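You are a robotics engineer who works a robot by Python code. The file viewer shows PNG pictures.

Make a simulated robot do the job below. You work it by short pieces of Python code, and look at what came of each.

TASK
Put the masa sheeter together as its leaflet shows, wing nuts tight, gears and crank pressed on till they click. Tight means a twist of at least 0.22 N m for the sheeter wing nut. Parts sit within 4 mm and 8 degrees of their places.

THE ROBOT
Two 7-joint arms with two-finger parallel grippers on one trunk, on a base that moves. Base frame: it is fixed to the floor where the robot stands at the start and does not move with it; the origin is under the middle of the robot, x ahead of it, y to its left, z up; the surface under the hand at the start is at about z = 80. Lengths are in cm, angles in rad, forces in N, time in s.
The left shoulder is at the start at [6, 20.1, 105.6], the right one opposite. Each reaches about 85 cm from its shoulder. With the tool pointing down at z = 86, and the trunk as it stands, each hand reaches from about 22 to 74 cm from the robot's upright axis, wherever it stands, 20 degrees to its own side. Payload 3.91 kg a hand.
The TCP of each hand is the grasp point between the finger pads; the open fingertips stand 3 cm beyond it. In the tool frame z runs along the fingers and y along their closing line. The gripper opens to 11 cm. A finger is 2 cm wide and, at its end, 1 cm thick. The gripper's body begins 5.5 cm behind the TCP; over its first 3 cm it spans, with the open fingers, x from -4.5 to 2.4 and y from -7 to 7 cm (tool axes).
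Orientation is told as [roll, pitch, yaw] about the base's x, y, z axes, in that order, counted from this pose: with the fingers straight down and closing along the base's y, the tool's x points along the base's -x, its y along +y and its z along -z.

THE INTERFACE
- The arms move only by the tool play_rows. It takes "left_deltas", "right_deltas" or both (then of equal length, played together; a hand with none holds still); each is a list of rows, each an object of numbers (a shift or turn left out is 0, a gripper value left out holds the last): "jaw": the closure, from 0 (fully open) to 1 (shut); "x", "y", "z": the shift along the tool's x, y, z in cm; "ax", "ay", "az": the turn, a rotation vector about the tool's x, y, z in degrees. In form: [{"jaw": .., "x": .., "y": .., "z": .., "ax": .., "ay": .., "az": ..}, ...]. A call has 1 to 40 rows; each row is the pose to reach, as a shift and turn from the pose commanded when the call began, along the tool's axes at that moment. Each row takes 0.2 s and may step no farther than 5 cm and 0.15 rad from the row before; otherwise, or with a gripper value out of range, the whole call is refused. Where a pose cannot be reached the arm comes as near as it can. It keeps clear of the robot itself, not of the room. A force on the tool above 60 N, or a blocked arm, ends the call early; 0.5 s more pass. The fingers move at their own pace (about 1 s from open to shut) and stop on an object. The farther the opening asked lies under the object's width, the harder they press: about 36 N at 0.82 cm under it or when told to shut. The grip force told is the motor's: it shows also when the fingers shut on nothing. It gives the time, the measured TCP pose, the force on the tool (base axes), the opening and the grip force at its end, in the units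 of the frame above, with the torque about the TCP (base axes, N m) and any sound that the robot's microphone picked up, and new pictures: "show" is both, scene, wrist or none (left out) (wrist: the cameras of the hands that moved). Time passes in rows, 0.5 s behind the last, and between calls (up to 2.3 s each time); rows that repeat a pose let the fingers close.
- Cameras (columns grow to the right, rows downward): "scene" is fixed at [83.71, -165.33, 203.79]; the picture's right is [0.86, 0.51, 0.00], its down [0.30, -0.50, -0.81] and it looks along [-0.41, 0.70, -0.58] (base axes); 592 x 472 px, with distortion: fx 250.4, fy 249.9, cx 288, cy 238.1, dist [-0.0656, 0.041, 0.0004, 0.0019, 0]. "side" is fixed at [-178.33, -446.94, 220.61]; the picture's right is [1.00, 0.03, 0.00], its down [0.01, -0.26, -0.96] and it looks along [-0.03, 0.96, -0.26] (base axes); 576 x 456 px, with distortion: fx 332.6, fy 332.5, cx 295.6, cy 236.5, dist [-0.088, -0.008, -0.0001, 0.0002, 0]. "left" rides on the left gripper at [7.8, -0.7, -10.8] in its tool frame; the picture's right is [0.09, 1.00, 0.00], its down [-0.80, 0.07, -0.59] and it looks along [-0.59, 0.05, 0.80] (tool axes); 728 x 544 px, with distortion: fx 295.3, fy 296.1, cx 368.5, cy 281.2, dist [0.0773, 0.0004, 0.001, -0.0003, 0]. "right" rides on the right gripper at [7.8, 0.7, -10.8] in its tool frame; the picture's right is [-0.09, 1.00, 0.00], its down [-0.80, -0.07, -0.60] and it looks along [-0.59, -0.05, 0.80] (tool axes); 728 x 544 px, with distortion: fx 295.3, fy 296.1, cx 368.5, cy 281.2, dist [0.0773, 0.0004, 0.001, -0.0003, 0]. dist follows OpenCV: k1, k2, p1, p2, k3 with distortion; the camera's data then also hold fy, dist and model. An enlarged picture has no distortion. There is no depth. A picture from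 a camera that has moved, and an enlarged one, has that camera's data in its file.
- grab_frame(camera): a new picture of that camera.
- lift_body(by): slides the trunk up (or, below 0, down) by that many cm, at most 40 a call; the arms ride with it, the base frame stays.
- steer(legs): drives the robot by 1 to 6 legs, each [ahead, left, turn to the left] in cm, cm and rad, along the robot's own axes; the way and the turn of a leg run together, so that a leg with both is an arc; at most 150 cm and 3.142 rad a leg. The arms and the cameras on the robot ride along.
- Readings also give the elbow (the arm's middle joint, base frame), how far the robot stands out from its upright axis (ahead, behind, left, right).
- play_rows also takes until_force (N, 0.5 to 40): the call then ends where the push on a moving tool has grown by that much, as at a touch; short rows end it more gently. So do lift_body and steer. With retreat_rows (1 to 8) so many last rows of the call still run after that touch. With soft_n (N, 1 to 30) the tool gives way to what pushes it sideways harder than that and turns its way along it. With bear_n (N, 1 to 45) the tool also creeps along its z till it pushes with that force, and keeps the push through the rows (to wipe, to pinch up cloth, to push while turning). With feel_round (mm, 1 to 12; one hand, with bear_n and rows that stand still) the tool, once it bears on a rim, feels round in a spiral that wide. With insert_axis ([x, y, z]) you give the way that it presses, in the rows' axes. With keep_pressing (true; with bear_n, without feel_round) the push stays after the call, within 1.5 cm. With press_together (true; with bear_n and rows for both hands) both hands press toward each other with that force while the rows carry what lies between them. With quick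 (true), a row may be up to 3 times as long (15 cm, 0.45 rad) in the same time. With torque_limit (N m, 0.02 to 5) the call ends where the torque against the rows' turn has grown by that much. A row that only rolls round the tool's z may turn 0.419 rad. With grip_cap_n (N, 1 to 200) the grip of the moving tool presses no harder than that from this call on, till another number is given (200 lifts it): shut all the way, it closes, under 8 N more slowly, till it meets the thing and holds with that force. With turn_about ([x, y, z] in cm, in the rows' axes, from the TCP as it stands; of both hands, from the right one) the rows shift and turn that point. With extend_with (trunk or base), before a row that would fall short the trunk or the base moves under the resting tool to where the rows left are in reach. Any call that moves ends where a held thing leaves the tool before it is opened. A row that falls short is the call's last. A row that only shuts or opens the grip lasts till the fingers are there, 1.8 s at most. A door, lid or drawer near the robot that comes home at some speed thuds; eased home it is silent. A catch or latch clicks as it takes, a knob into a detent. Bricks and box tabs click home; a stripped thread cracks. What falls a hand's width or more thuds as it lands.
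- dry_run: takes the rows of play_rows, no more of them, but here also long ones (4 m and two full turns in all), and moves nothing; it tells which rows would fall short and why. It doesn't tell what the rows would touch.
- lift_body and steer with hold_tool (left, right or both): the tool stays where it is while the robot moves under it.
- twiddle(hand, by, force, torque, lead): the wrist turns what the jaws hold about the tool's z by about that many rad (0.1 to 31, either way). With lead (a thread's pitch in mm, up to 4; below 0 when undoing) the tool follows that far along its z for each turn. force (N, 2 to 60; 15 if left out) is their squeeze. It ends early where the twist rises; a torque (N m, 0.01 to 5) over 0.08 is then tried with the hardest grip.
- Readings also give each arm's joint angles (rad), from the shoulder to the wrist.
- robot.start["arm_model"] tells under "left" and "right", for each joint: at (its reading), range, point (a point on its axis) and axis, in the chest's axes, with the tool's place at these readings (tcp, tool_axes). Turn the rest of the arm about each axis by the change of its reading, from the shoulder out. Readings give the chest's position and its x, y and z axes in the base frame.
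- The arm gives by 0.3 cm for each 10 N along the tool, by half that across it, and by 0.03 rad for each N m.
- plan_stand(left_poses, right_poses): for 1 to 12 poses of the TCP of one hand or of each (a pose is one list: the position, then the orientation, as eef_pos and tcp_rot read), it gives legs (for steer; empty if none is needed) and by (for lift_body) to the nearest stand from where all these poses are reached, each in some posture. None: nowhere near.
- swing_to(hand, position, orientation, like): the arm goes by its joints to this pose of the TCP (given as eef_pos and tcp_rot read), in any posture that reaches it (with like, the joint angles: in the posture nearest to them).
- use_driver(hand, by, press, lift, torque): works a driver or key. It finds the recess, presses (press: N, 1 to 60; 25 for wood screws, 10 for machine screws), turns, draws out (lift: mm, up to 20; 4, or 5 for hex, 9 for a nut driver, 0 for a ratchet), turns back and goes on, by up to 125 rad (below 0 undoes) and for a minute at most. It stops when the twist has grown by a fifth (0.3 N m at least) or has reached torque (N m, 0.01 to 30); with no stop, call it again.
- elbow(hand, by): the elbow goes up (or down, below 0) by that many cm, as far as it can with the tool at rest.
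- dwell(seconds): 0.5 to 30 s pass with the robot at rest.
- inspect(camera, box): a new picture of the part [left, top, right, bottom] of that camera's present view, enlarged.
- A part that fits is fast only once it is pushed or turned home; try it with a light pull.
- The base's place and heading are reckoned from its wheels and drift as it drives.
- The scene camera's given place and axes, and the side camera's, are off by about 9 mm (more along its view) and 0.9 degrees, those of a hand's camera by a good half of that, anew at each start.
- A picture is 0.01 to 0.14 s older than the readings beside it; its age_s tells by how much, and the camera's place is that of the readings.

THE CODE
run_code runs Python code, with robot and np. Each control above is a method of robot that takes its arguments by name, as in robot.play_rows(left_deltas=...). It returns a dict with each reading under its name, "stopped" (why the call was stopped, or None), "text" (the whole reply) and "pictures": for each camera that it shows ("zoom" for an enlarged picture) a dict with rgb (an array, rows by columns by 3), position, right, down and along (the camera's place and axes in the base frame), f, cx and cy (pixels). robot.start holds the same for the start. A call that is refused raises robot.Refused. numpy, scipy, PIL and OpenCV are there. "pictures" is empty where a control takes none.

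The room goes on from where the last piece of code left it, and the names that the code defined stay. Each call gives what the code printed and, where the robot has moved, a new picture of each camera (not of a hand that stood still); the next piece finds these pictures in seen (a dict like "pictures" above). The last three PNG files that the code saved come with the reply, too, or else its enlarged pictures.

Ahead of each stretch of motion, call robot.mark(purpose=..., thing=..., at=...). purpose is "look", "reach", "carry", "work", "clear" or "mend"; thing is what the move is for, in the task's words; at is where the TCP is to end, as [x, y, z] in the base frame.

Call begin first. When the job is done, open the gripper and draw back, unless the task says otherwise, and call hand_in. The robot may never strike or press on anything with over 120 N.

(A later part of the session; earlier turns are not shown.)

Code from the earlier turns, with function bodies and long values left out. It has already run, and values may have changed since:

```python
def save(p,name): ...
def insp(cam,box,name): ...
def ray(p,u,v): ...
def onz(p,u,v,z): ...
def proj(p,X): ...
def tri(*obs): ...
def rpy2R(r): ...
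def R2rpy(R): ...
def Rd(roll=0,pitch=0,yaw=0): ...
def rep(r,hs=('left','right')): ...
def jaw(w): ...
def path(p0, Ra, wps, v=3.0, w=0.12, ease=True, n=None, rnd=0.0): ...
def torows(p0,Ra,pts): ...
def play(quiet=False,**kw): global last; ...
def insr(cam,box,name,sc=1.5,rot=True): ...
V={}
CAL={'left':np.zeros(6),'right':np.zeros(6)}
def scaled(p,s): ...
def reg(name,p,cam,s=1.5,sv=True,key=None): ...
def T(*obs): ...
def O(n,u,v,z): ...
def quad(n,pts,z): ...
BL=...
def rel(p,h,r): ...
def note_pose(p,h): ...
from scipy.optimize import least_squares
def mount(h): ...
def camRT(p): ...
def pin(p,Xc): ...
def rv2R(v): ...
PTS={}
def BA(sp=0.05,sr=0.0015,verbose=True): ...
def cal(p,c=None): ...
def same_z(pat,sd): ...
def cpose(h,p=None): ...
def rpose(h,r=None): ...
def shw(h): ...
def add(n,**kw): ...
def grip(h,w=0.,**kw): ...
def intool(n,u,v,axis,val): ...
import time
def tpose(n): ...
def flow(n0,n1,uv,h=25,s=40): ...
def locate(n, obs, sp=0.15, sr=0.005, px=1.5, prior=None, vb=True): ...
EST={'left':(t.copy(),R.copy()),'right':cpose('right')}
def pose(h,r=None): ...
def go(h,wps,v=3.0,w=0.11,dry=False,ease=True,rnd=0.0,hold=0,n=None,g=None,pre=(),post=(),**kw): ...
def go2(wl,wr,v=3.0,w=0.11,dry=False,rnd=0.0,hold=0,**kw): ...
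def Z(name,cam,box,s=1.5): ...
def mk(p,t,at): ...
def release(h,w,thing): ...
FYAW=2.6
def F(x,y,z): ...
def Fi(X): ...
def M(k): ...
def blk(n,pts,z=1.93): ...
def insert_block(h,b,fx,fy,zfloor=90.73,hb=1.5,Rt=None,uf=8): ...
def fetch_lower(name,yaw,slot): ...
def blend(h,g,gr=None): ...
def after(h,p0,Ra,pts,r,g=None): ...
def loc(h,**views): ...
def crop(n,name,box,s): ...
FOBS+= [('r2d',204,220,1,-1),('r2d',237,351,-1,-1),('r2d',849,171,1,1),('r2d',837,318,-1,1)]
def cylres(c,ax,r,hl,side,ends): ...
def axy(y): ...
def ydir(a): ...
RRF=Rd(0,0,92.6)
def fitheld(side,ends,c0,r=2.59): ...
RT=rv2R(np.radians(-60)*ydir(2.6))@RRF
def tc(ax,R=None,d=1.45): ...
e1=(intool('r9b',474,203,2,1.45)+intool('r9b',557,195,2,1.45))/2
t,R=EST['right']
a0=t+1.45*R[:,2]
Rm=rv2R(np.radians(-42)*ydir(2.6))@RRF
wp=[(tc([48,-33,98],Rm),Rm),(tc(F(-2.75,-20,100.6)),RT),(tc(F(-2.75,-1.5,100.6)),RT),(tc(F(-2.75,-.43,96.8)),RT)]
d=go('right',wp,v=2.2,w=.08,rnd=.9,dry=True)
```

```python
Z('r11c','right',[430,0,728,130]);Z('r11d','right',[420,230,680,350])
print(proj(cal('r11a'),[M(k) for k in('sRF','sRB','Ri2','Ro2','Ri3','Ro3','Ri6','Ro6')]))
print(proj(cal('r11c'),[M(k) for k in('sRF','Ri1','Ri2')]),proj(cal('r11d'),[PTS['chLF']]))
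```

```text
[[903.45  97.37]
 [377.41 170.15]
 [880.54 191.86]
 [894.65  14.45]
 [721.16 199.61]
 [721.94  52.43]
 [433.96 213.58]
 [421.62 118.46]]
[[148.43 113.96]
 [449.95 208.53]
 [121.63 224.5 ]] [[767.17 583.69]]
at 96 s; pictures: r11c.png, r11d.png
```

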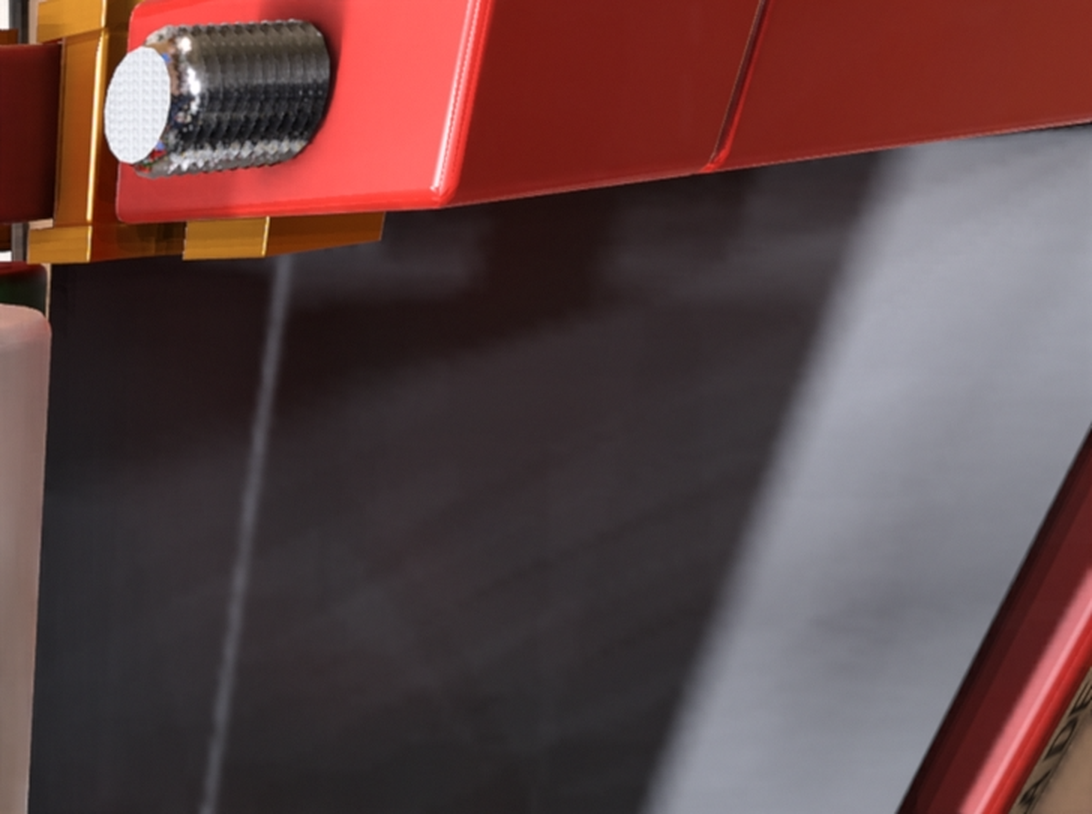

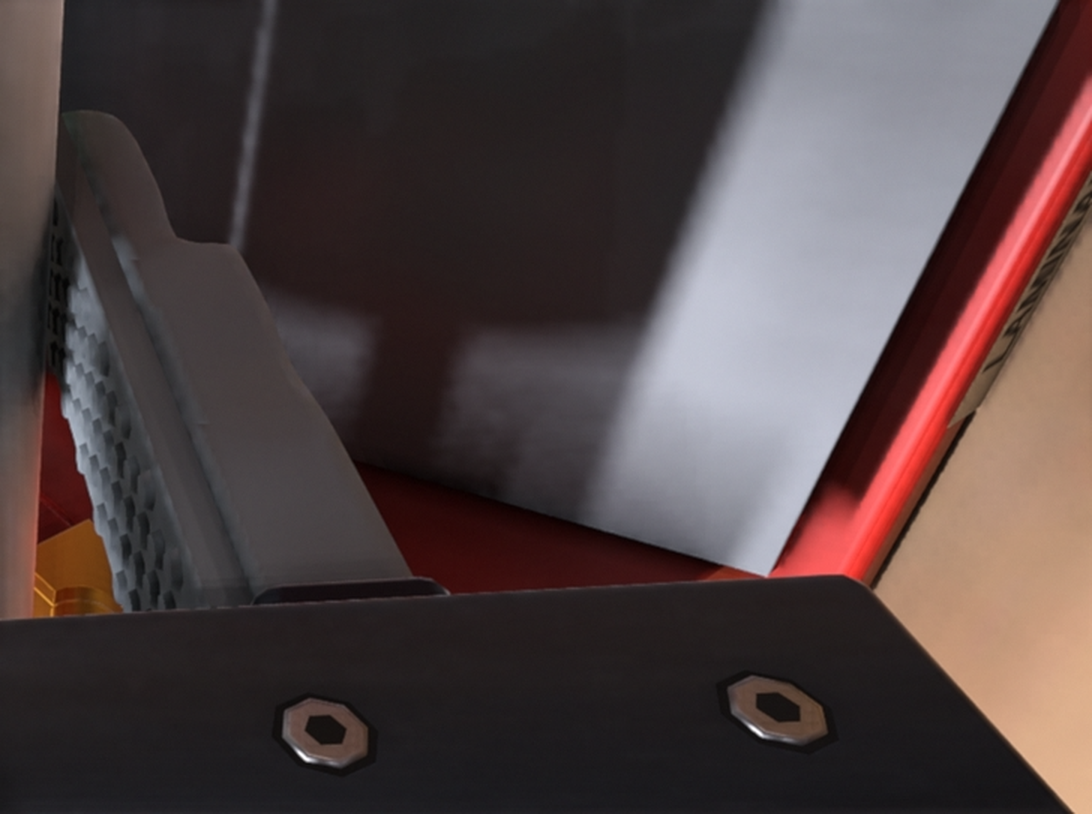

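```python
t,R=loc('right',r11a=dict(sRF=(893,90),sRB=(376,166),Ri2=(878,187),Ro2=(891,9),Ri3=(718,194),Ro3=(719,46),Ri6=(433,209),Ro6=(421,114)),r11c=dict(Ri1=(443,203)),r11d=dict(chLF=(768,576)))
def rayt(n,u,v):
    p=cal(n);t,R=tpose(n);o,d=ray(p,u,v);return R.T@(o-t),R.T@d
def fit_in_tool(side,ends,r=2.58):
    def f(x):
        c=np.array(x[:3]);ax=rv2R([0,x[3],x[4]])@np.array([1.,0,0]);res=[]
        for n,u,v in side:
            o,d=rayt(n,u,v);nn=np.cross(d,ax);nn/=np.linalg.norm(nn);res.append((abs((c-o)@nn)-r)/.02)
        for n,u,v in ends:
            o,d=rayt(n,u,v);P=o+d*(c[2]-o[2])/d[2];res.append((P-c)@ax/.02)
        return res+[(x[2]-1.45)/.2,x[3]/.02,x[4]/.02]
    s=least_squares(f,[6.85,0,1.45,0,0]);print('end in tool',s.x[:3],np.degrees(s.x[3:]),np.round(s.fun,1));return s.x
x=fit_in_tool([('r11a',299,340),('r11a',396,810),('r11a',820,295),('r11a',797,760),('r11b',836,770),('r11d',34,610)],[('r11a',495,291),('r11a',612,280)])
ax=rv2R([0,x[3],x[4]])@np.array([1.,0,0])
for s_ in(0,-7.28,-14.56): print(Fi(t+R@(x[:3]+ax*s_)))
```

```text
corr [-0.07 -0.01 -0.04] [ 0.26 -0.15  0.1 ] res px [ 4.2  2.1  0.3 -0.3 -1.5 -0.7 -1.  -0.5  0.3  0.4 -0.4  0.9  0.2 -0.1 -0.4 -0.4 -0.3 -1.5 -0.2  0.6] 
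 tool [51.42 -4.7  97.45] [-60.19  -0.08  92.78]
 in frame [-4.01 -0.46 97.45]
end in tool [6.86 0.02 1.55] [-0.42  0.02] [-0.1 -0.1 -0.2  0.   0.1  0.1  0.  -0.   0.5 -0.4  0. ]
[-2.66 -7.31 96.66]
[-2.72 -0.03 96.7 ]
[-2.79  7.25 96.74]
at 96 s; pictures: none, as the robot has not moved
```

```python
t,Rc=EST['right'];Rn=rv2R([0,0,np.radians(-.4)])@Rc
p1=t+(F(.04,.02,0)-F(0,0,0))+[0,0,-.4]
r=go('right',[(p1,Rn),(p1+[0,0,-4.35],Rn)],v=.45,ease=False,until_force=7)
Z('r12a','right',[200,0,520,200])
```

```text
t 99.0 stopped: stopped in row 11 (right hand): the force on the tool changed by as much as was asked; the commanded pose now lies on the row's line, as far along as the tool got
  right [51.42 -4.64 93.  ] rpy [-59.87   0.11  92.25] F [0.0, 0.7, -5.8] M [-0.01, 0.05, 0.09] w 5.11 g 35.7 q [-0.5   0.8  -0.06  2.14  0.68 -0.88 -2.08]
  | right joints allow a turn about the tool's z of: [6.283, -2.967]
  | stopped in row 11 (right hand): the force on the tool changed by as much as was asked; the commanded pose now lies on the row's line, as far along as the tool got
  est [51.4  -4.7  92.99] [-60.01   0.05  92.64]
at 99 s; pictures: scene, right, side, r12a.png
```

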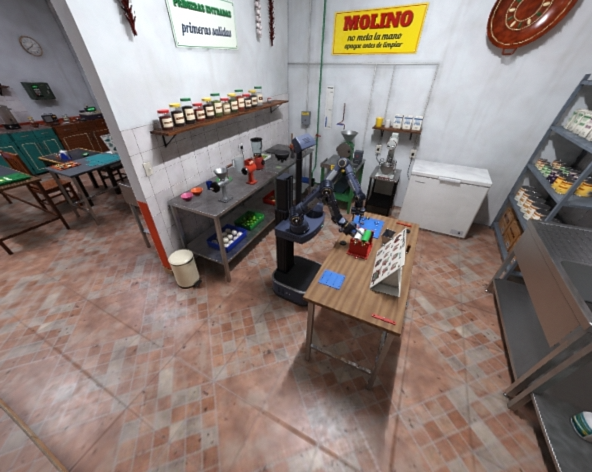

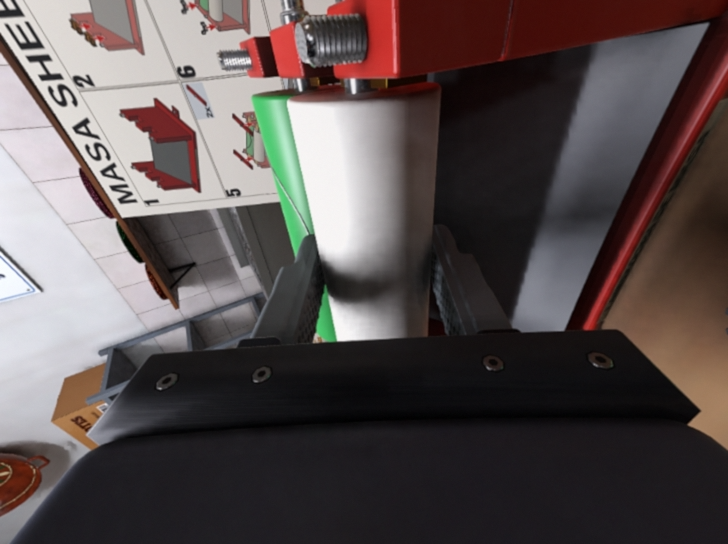

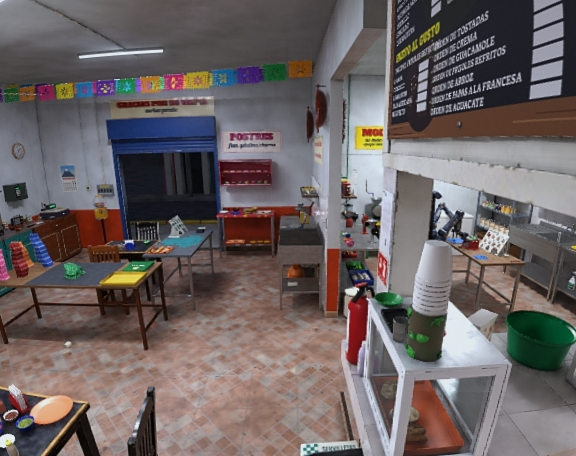

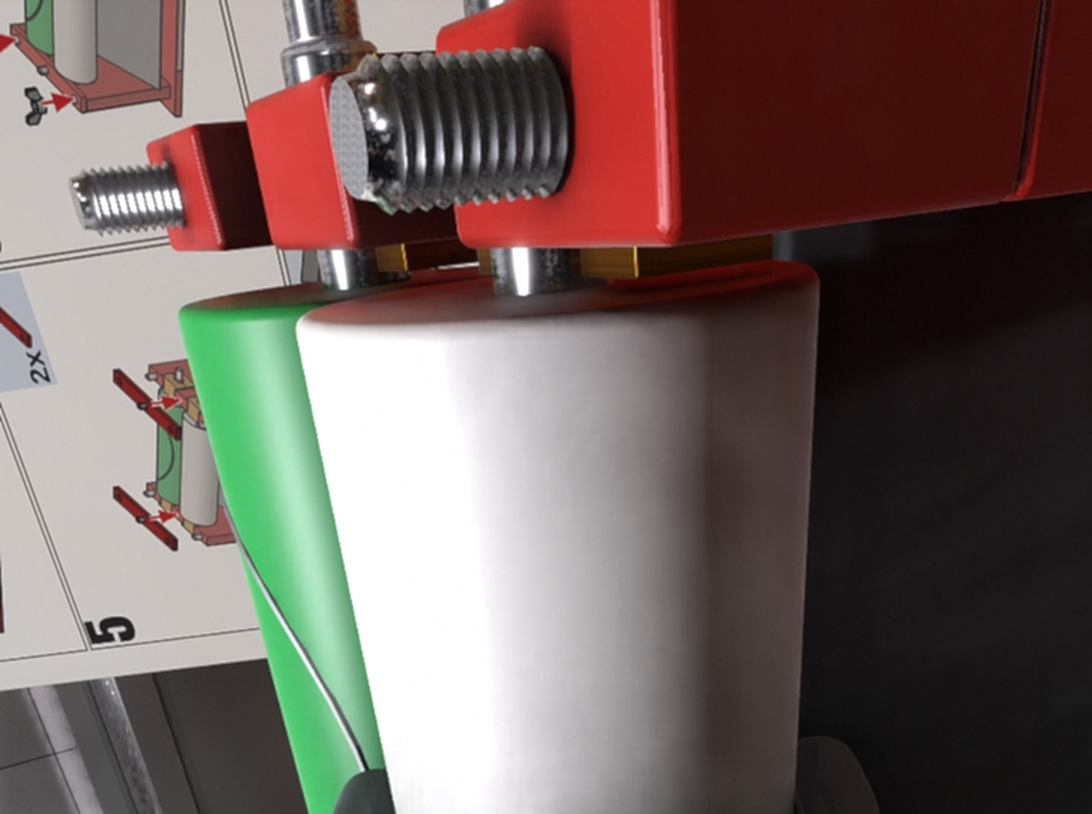

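```python
EST['right']=(EST['right'][0],Rn)
Z('l11a','left',[290,130,500,290]);Z('l11b','left',[420,0,660,200]);Z('l11c','left',[430,200,660,390])
print(proj(cal('l11b'),[PTS[k] for k in('up2a','up2b','up2c','up2d','peg2')]))
print(proj(cal('l11c'),[PTS[k] for k in('nut2','peg1','matFR','hopH1')]))
```

```text
[[178.47 230.07]
 [270.89  24.8 ]
 [493.05 153.22]
 [389.35 340.88]
 [922.16 742.25]]
[[234.03 243.51]
 [631.6  293.8 ]
 [668.69 478.28]
 [689.17 705.09]]
at 99 s; pictures: l11a.png, l11b.png, l11c.png
```

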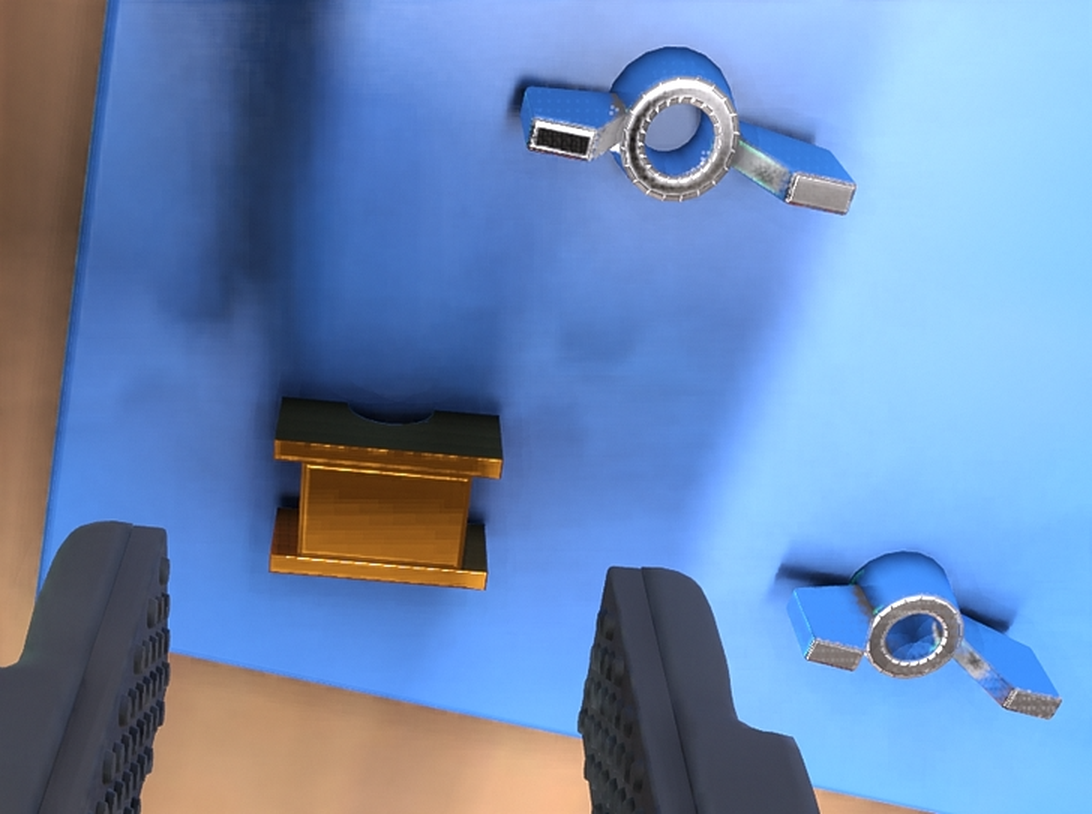

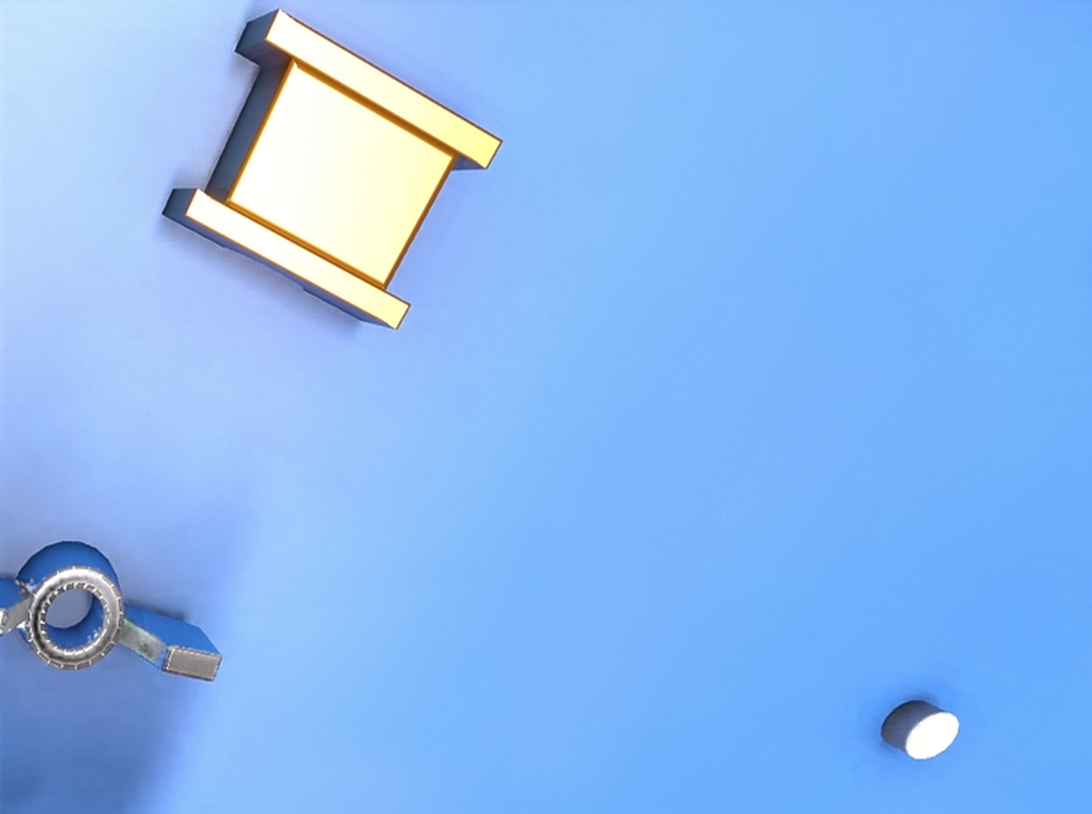

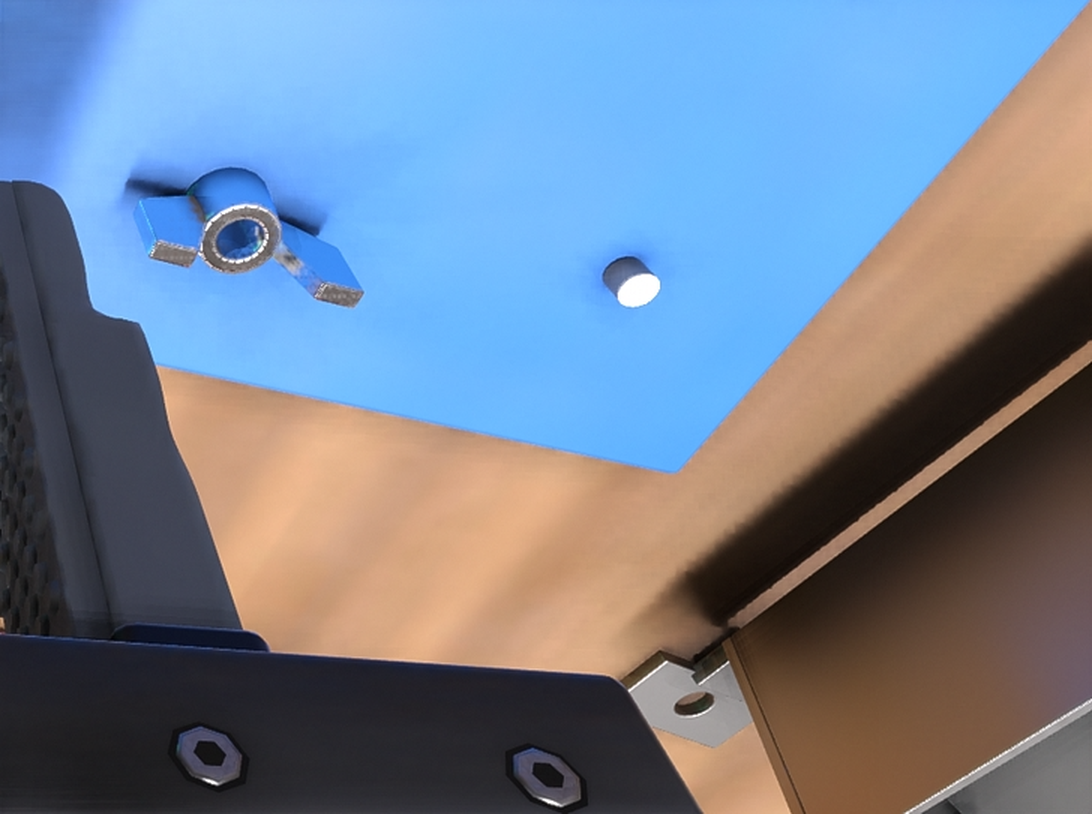

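```python
add('l11b',up2a=(184,215),up2b=(279,9),up2c=(502,140),up2d=(396,329),peg2=(932,735))
add('l11c',nut2=(241,239),peg1=(639,289),matFR=(678,472),hopH1=(694,702))
add('l11a',up1a=(270,572),up1b=(275,441),up1c=(502,460),up1d=(485,589),nut1=(679,139))
add('l0a',up1a=(100,192),up1b=(233,176),up1c=(280,396),up1d=(151,410),nut1=(568,470))
FOBS+=[('l11a',166,529,1,-1),('l11a',611,567,1,1)]
t0=time.time();s=BA(sp=.08,sr=.003);print(time.time()-t0)
for n in('up1','up2','up4'):
    P=np.array([PTS[n+k] for k in 'abcd']);ex=P[2]+P[3]-P[0]-P[1];print(n,P.mean(0),np.degrees(np.arctan2(ex[1],ex[0])))
print('up3',np.hstack(quad(*BL['up3'],82.21)),PTS['up3c'],PTS['up3d'])
print([PTS['nut%d'%i] for i in(1,2,3,4)],PTS['hopH1'],PTS['matFR'])
t,R=tpose('l11a');print(t,np.degrees(R2rpy(R)),EST['left'][0],np.degrees(R2rpy(EST['left'][1])))
print(Fi(PTS['sLF']),Fi(PTS['sLB']),Fi(PTS['sRB']))
```

```text
left [ 0.41 -0.48 -0.61] [-0.18 -0.23 -0.5 ] sd [0.03 0.04 0.08] [0.1  0.09 0.08]
right [-0.39 -0.1   0.31] [ 0.19  0.12 -0.49] sd [0.06 0.07 0.09] [0.21 0.2  0.13]
finger [0.96 0.08 3.  ] cost 94.3874725084234 381
left [ 33.93  28.98 128.22] [ 0.07  0.02 -0.02] [ 0.09  0.02 -0.05]
left [ 40.63  28.7  101.79] [-0.   -0.06 -0.07] [-0.06 -0.05 -0.09]
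left [ 45.46 -13.83 108.38] [ 0.03 -0.02 -0.02] [0.09 0.05 0.03]
left [45.54 26.21 95.  ] [-0.08 -0.03  0.03] [ 0.03 -0.02  0.11]
left [ 45.96  26.22 103.9 ] [-0.02  0.05  0.  ] [-0.14  0.09 -0.01]
left [ 49.98   3.35 108.51] [ 0.02 -0.03  0.05] [-0.07 -0.1   0.02]
left [ 50.58 -13.59 108.45] [ 0.05  0.01 -0.03] [-0.05 -0.1  -0.12]
right [ 29.44  -6.44 129.73] [-0.06  0.07  0.05] [0.08 0.06 0.09]
right [ 52.56 -51.91 116.72] [-0.  0.  0.] [0.02 0.01 0.01]
  big Lo2 r0f [-3.02 -0.59]
  big Lfloor3 r0f [ 2.71 -0.24]
  big nut4 l3b [ 2.22 -0.85]
18.375064611434937
up1 [43.24 19.49 82.23] 11.28083950718675
up2 [46.43 31.24 82.23] -5.358385325622586
up4 [48.21 42.67 82.23] 2.9667260138808045
up3 [42.42 42.74 82.21  3.2   2.12  2.29  2.76] [43.93 43.85 82.23] [44.06 41.75 82.24]
[array([45.36, 25.44, 81.93]), array([51.59, 19.73, 81.93]), array([45.35, 38.5 , 81.93]), array([57.49, 37.57, 81.95])] [70.63  9.55 80.34] [64.32 16.47 80.75]
[42.88 21.12 90.91] [  0.15  -0.09 -78.68] [42.92 21.05 90.96] [  0.05   0.02 -78.75]
[-5.65  8.51 95.17] [ 5.6   8.51 95.18] [ 5.55 -8.5  95.18]
at 99 s; pictures: none, as the robot has not moved
```

```python
release('right',6.1,'white roller')
EST['left']=(tpose('l11a')[0],EST['left'][1])
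UP={'up1':([43.24,19.49],11.3),'up2':([46.43,31.24],-5.2),'up3':([42.42,42.74],2.6),'up4':([48.21,42.67],3.0)}
def upgrasp(n,side):
    c,a=UP[n];g=np.array([*c,84.36])+side*1.51*ydir(a);return g,Rd(0,0,a-90*side)
g,Rg=upgrasp('up1',1)
t,R=EST['right']
wr=[(t-5.5*R[:,2],R),(t-5.5*R[:,2]+[0,-4,5],R),([50,-44,110],Rd(0,-25,0))]
mk('reach','upper bearing block',g)
d=go2([(g,Rg)],wr,v=3.,w=.13,rnd=.8,dry=True)
if 'every row' in d['text']:
    r=go2([(g,Rg)],wr,v=3.,w=.13,rnd=.8)
    Z('l12a','left',[285,200,445,320])
```

```text
19 every row is in reach
t 105.8 stopped: None
  left [42.8  20.79 84.41] rpy [  0.23   0.06 -78.61] F [-0.6, 0.0, 0.1] M [-0.02, -0.01, -0.02] w 4.45 g 0.0 q [ 0.06  0.66  0.04  1.95 -0.67  0.63 -0.83]
  right [ 49.99 -44.08 109.95] rpy [  0.06 -24.87  -0.06] F [-0.2, -1.3, 0.5] M [-0.04, 0.03, 0.0] w 6.1 g 0.1 q [-0.48  0.4  -1.21  1.46  0.42  0.98 -0.81]
  | left joints allow a turn about the tool's z of: [2.443, -5.236]
  | right joints allow a turn about the tool's z of: [4.189, -2.443]
at 106 s; pictures: scene, right, left, side, l12a.png
```

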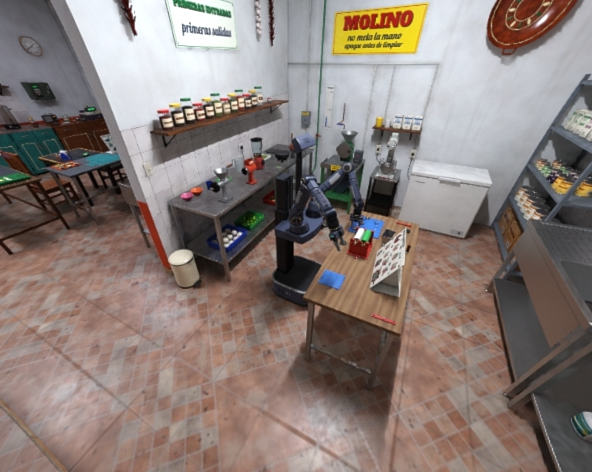

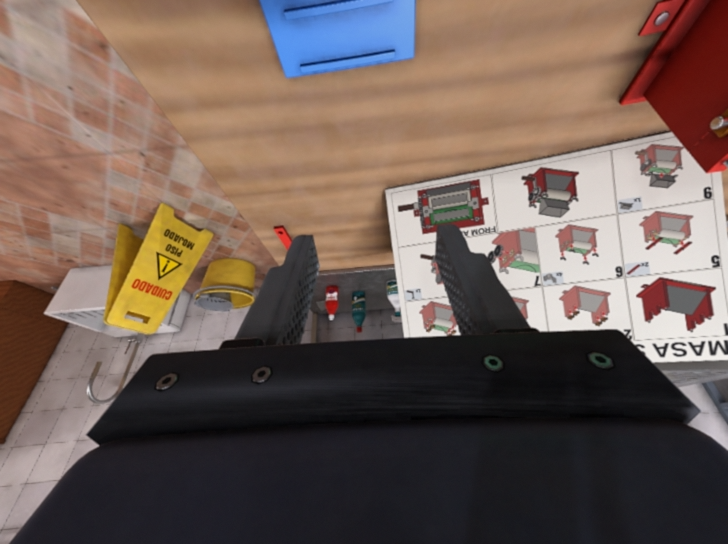

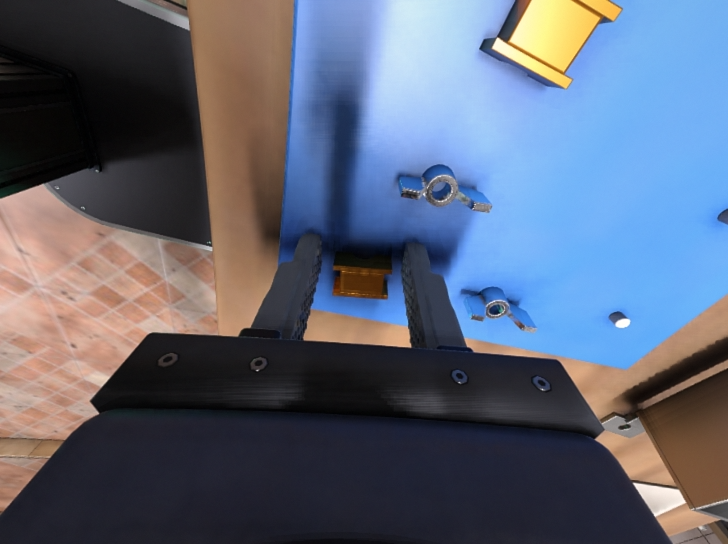

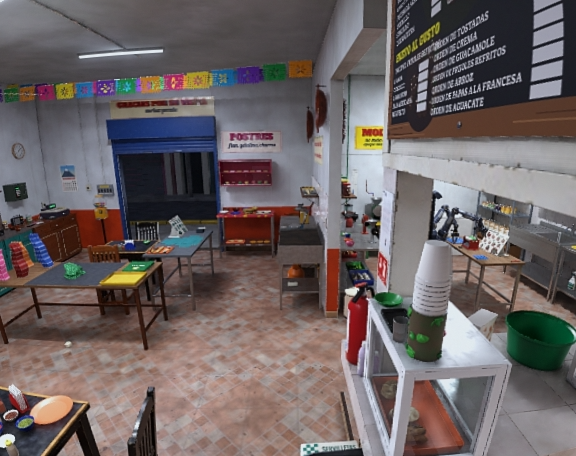

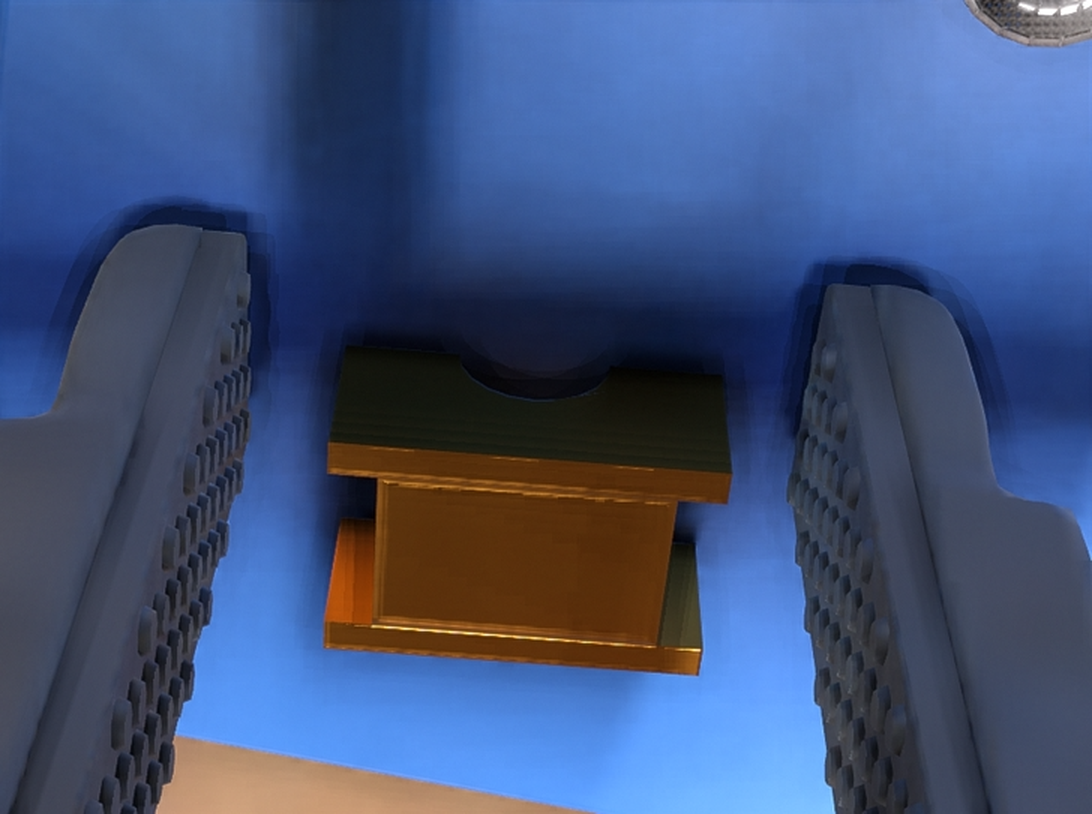

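```python
def pnp_tool(obs,x0,sd,px=1.5):
    # obs: (view, model point, u, v); returns pose of the part in the tool frame
    h=V[obs[0][0]]['cam'];mt,mR=mount(h);c=CAL[h];ct=mt+mR@c[:3];cR=mR@rv2R(c[3:]);x0=np.array(x0,float)
    def f(x):
        R=rv2R(x[3:]);r=[]
        for n,P,u,v in obs: r+=list((pin(V[n],cR.T@(x[:3]+R@np.array(P,float)-ct))-[u,v])/px)
        return np.array(r+list((x-x0)/np.array(sd)))
    s=least_squares(f,x0+1e-4);print('part in tool',s.x[:3],np.degrees(s.x[3:]),'res',np.round(s.fun[:-6]*px,1));return s.x
def upblk(n,top,bot=None,z0=2.15):
    Pm=[(1.05,-1.6,0),(1.05,1.6,0),(-1.05,1.6,0),(-1.05,-1.6,0)]
    obs=[(n,P,*uv) for P,uv in zip(Pm,top)]
    if bot: obs+=[(n,(1.05,-1.6,1.5),*bot[0]),(n,(1.05,1.6,1.5),*bot[1])]
    return pnp_tool(obs,[-1.5,0,z0,0,0,0],[1,1,.08,.02,.02,.1])
x=upblk('l12a',[(329,442),(732,473),(699,675),(324,647)],[(345,346),(724,375)])
p=insr('right',[385,270,505,345],'a.png')
```

```text
part in tool [-1.41  0.07  2.17] [ 0.02 -0.28 -0.3 ] res [-0.6  0.1  0.3  0.3  0.   0.5  0.3  1.3  1.8 -1.6 -1.8 -0.7]
at 106 s; pictures: a.png
```

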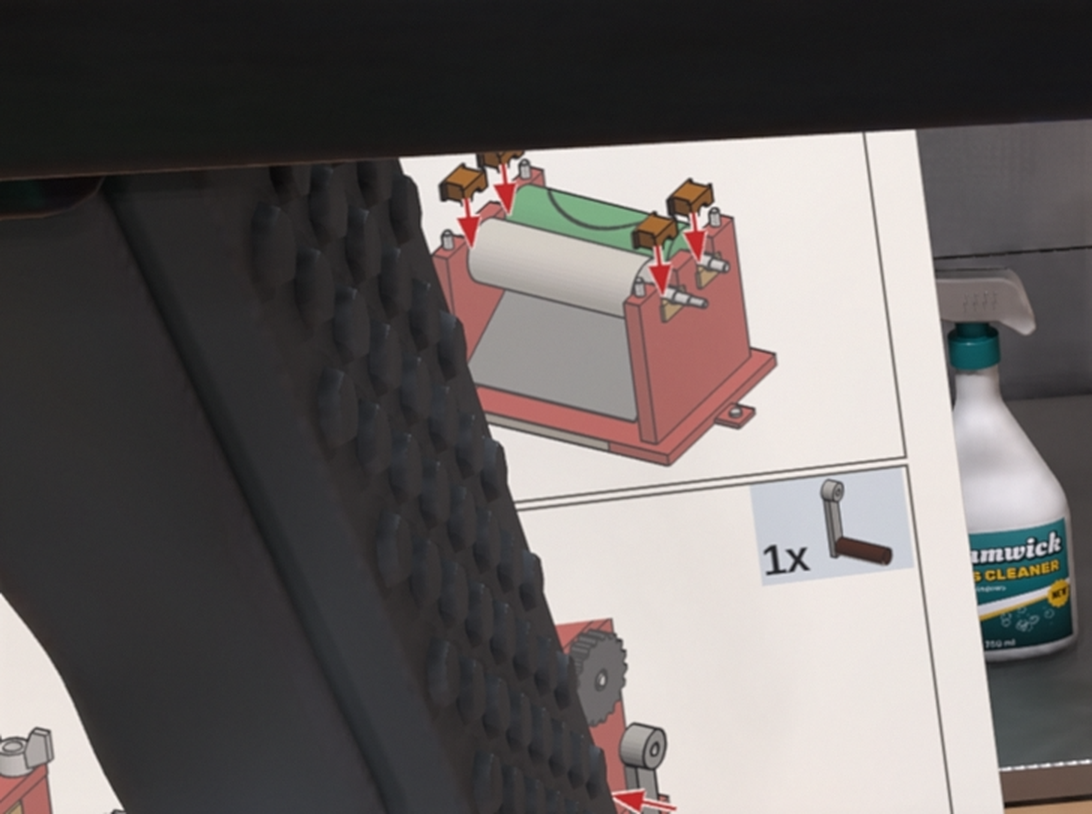

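```python
r=grip('left',0,grip_cap_n=22)
Z('l13a','left',[285,200,445,320])
s_=F(2.65,8.5+1.41,94);mk('carry','upper bearing block',s_)
t,R=EST['left']
r=go('left',[(t+[0,0,2.5],R)],v=1.2,ease=False)
Z('l13b','left',[285,200,445,320])
```

```text
t 107.5 stopped: None
  left [42.83 20.78 84.42] rpy [ -0.06   0.17 -78.67] F [0.2, -0.1, 0.2] M [0.04, 0.02, 0.01] w 3.1 g 20.8 q [ 0.06  0.67  0.04  1.94 -0.67  0.63 -0.83]
  | left joints allow a turn about the tool's z of: [2.443, -5.236]
t 108.5 stopped: None
  left [42.8  20.89 86.91] rpy [ -0.06   0.17 -78.67] F [-0.6, 0.8, -1.4] M [0.04, 0.0, -0.02] w 3.1 g 20.7 q [ 0.05  0.6   0.07  1.94 -0.63  0.7  -0.86]
  | left joints allow a turn about the tool's z of: [2.443, -5.236]
  est [42.92 20.92 86.86] [  0.03   0.   -78.67]
at 109 s; pictures: scene, left, side, l13a.png, l13b.png
```

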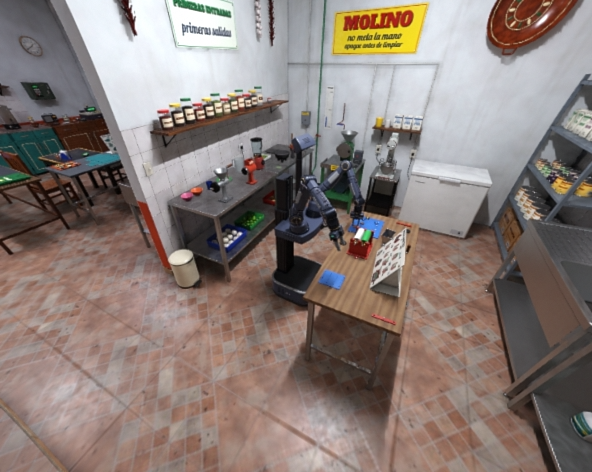

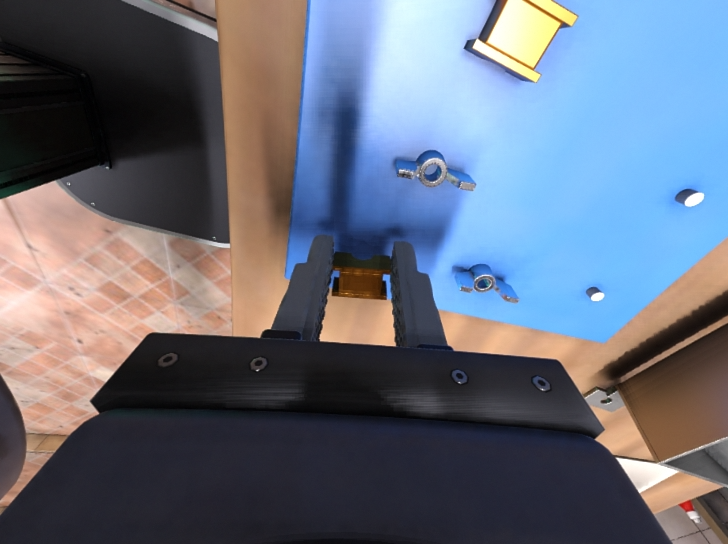

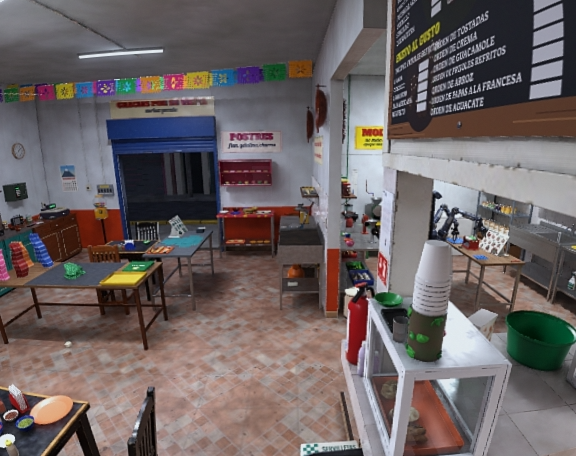

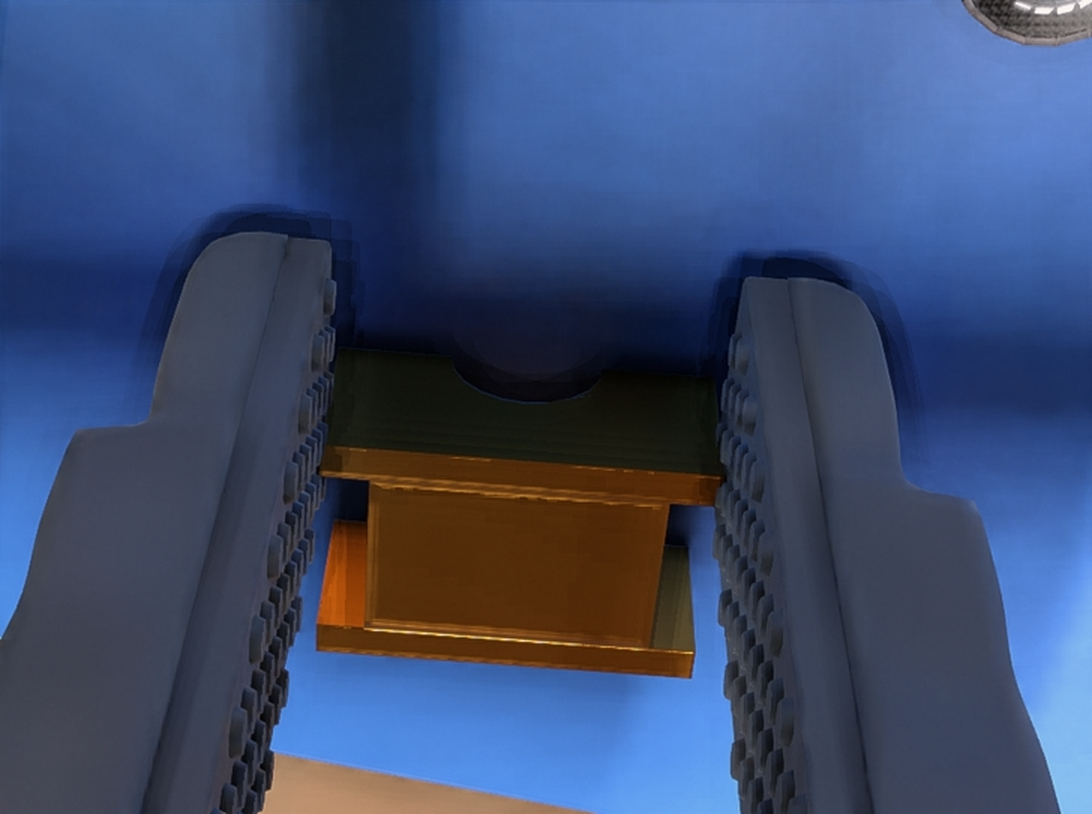

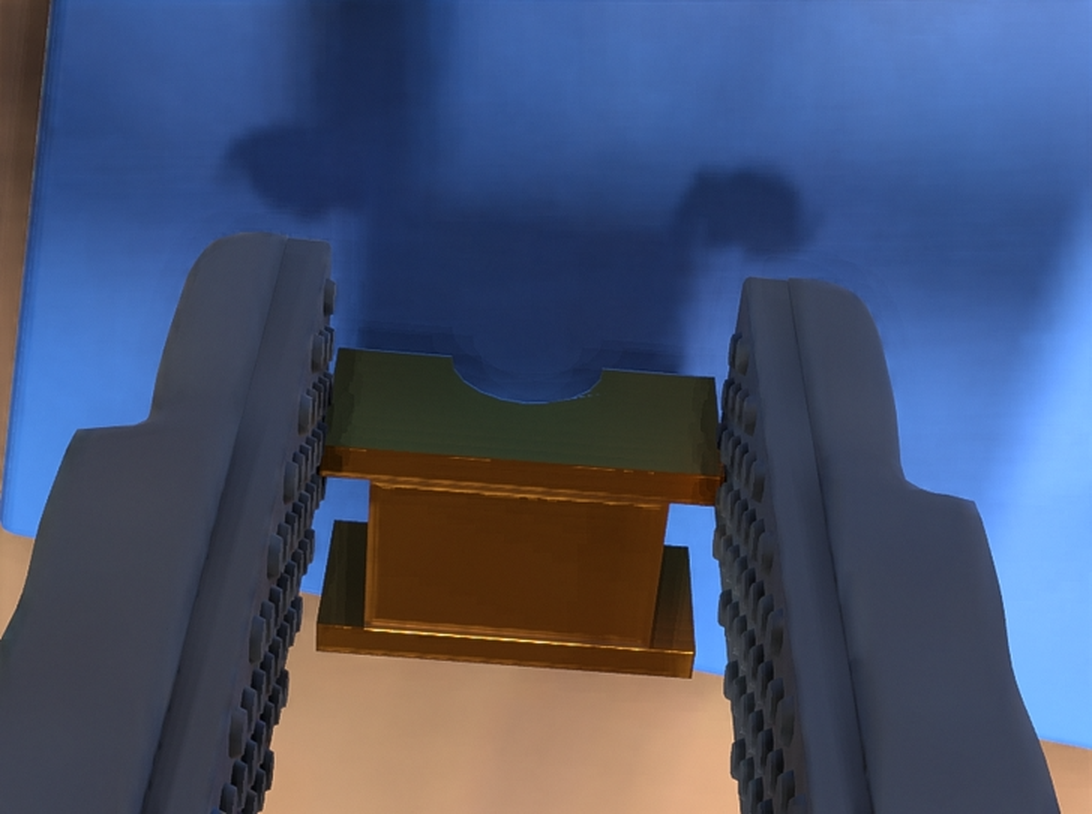

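```python
xb=upblk('l13b',[(321,445),(724,476),(691,678),(316,650)],[(338,348),(714,377)])
RL=Rd(0,0,FYAW-90);RRs=Rd(0,0,FYAW+90)
t,R=EST['left'];hv=F(2.65,8.5+1.43,97.95)
r=go('left',[(t+[1,0,5],R),(F(1.5,14.5,99.5),RL),(hv+[0,0,1.6],RL),(hv,RL)],v=2.6,rnd=.8)
Z('l14a','left',[265,190,465,340]);Z('l14b','left',[150,130,350,345])
```

```text
part in tool [-1.44  0.01  2.16] [ 0.29 -0.28 -0.13] res [-0.4  0.   0.1  0.1 -0.3 -0.2  0.2  0.9  0.7 -0.8 -0.2  0. ]
t 111.7 stopped: None
  left [57.66  5.72 97.97] rpy [  0.34   0.11 -86.97] F [0.3, 0.0, -0.3] M [0.01, -0.03, 0.01] w 3.1 g 21.0 q [-0.23  0.9   0.21  1.14 -0.52  1.29 -0.96]
  | left joints allow a turn about the tool's z of: [2.269, -4.712]
  est [57.65  5.87 98.03] [  0.06   0.02 -87.34]
at 112 s; pictures: scene, left, side, l14a.png, l14b.png
```

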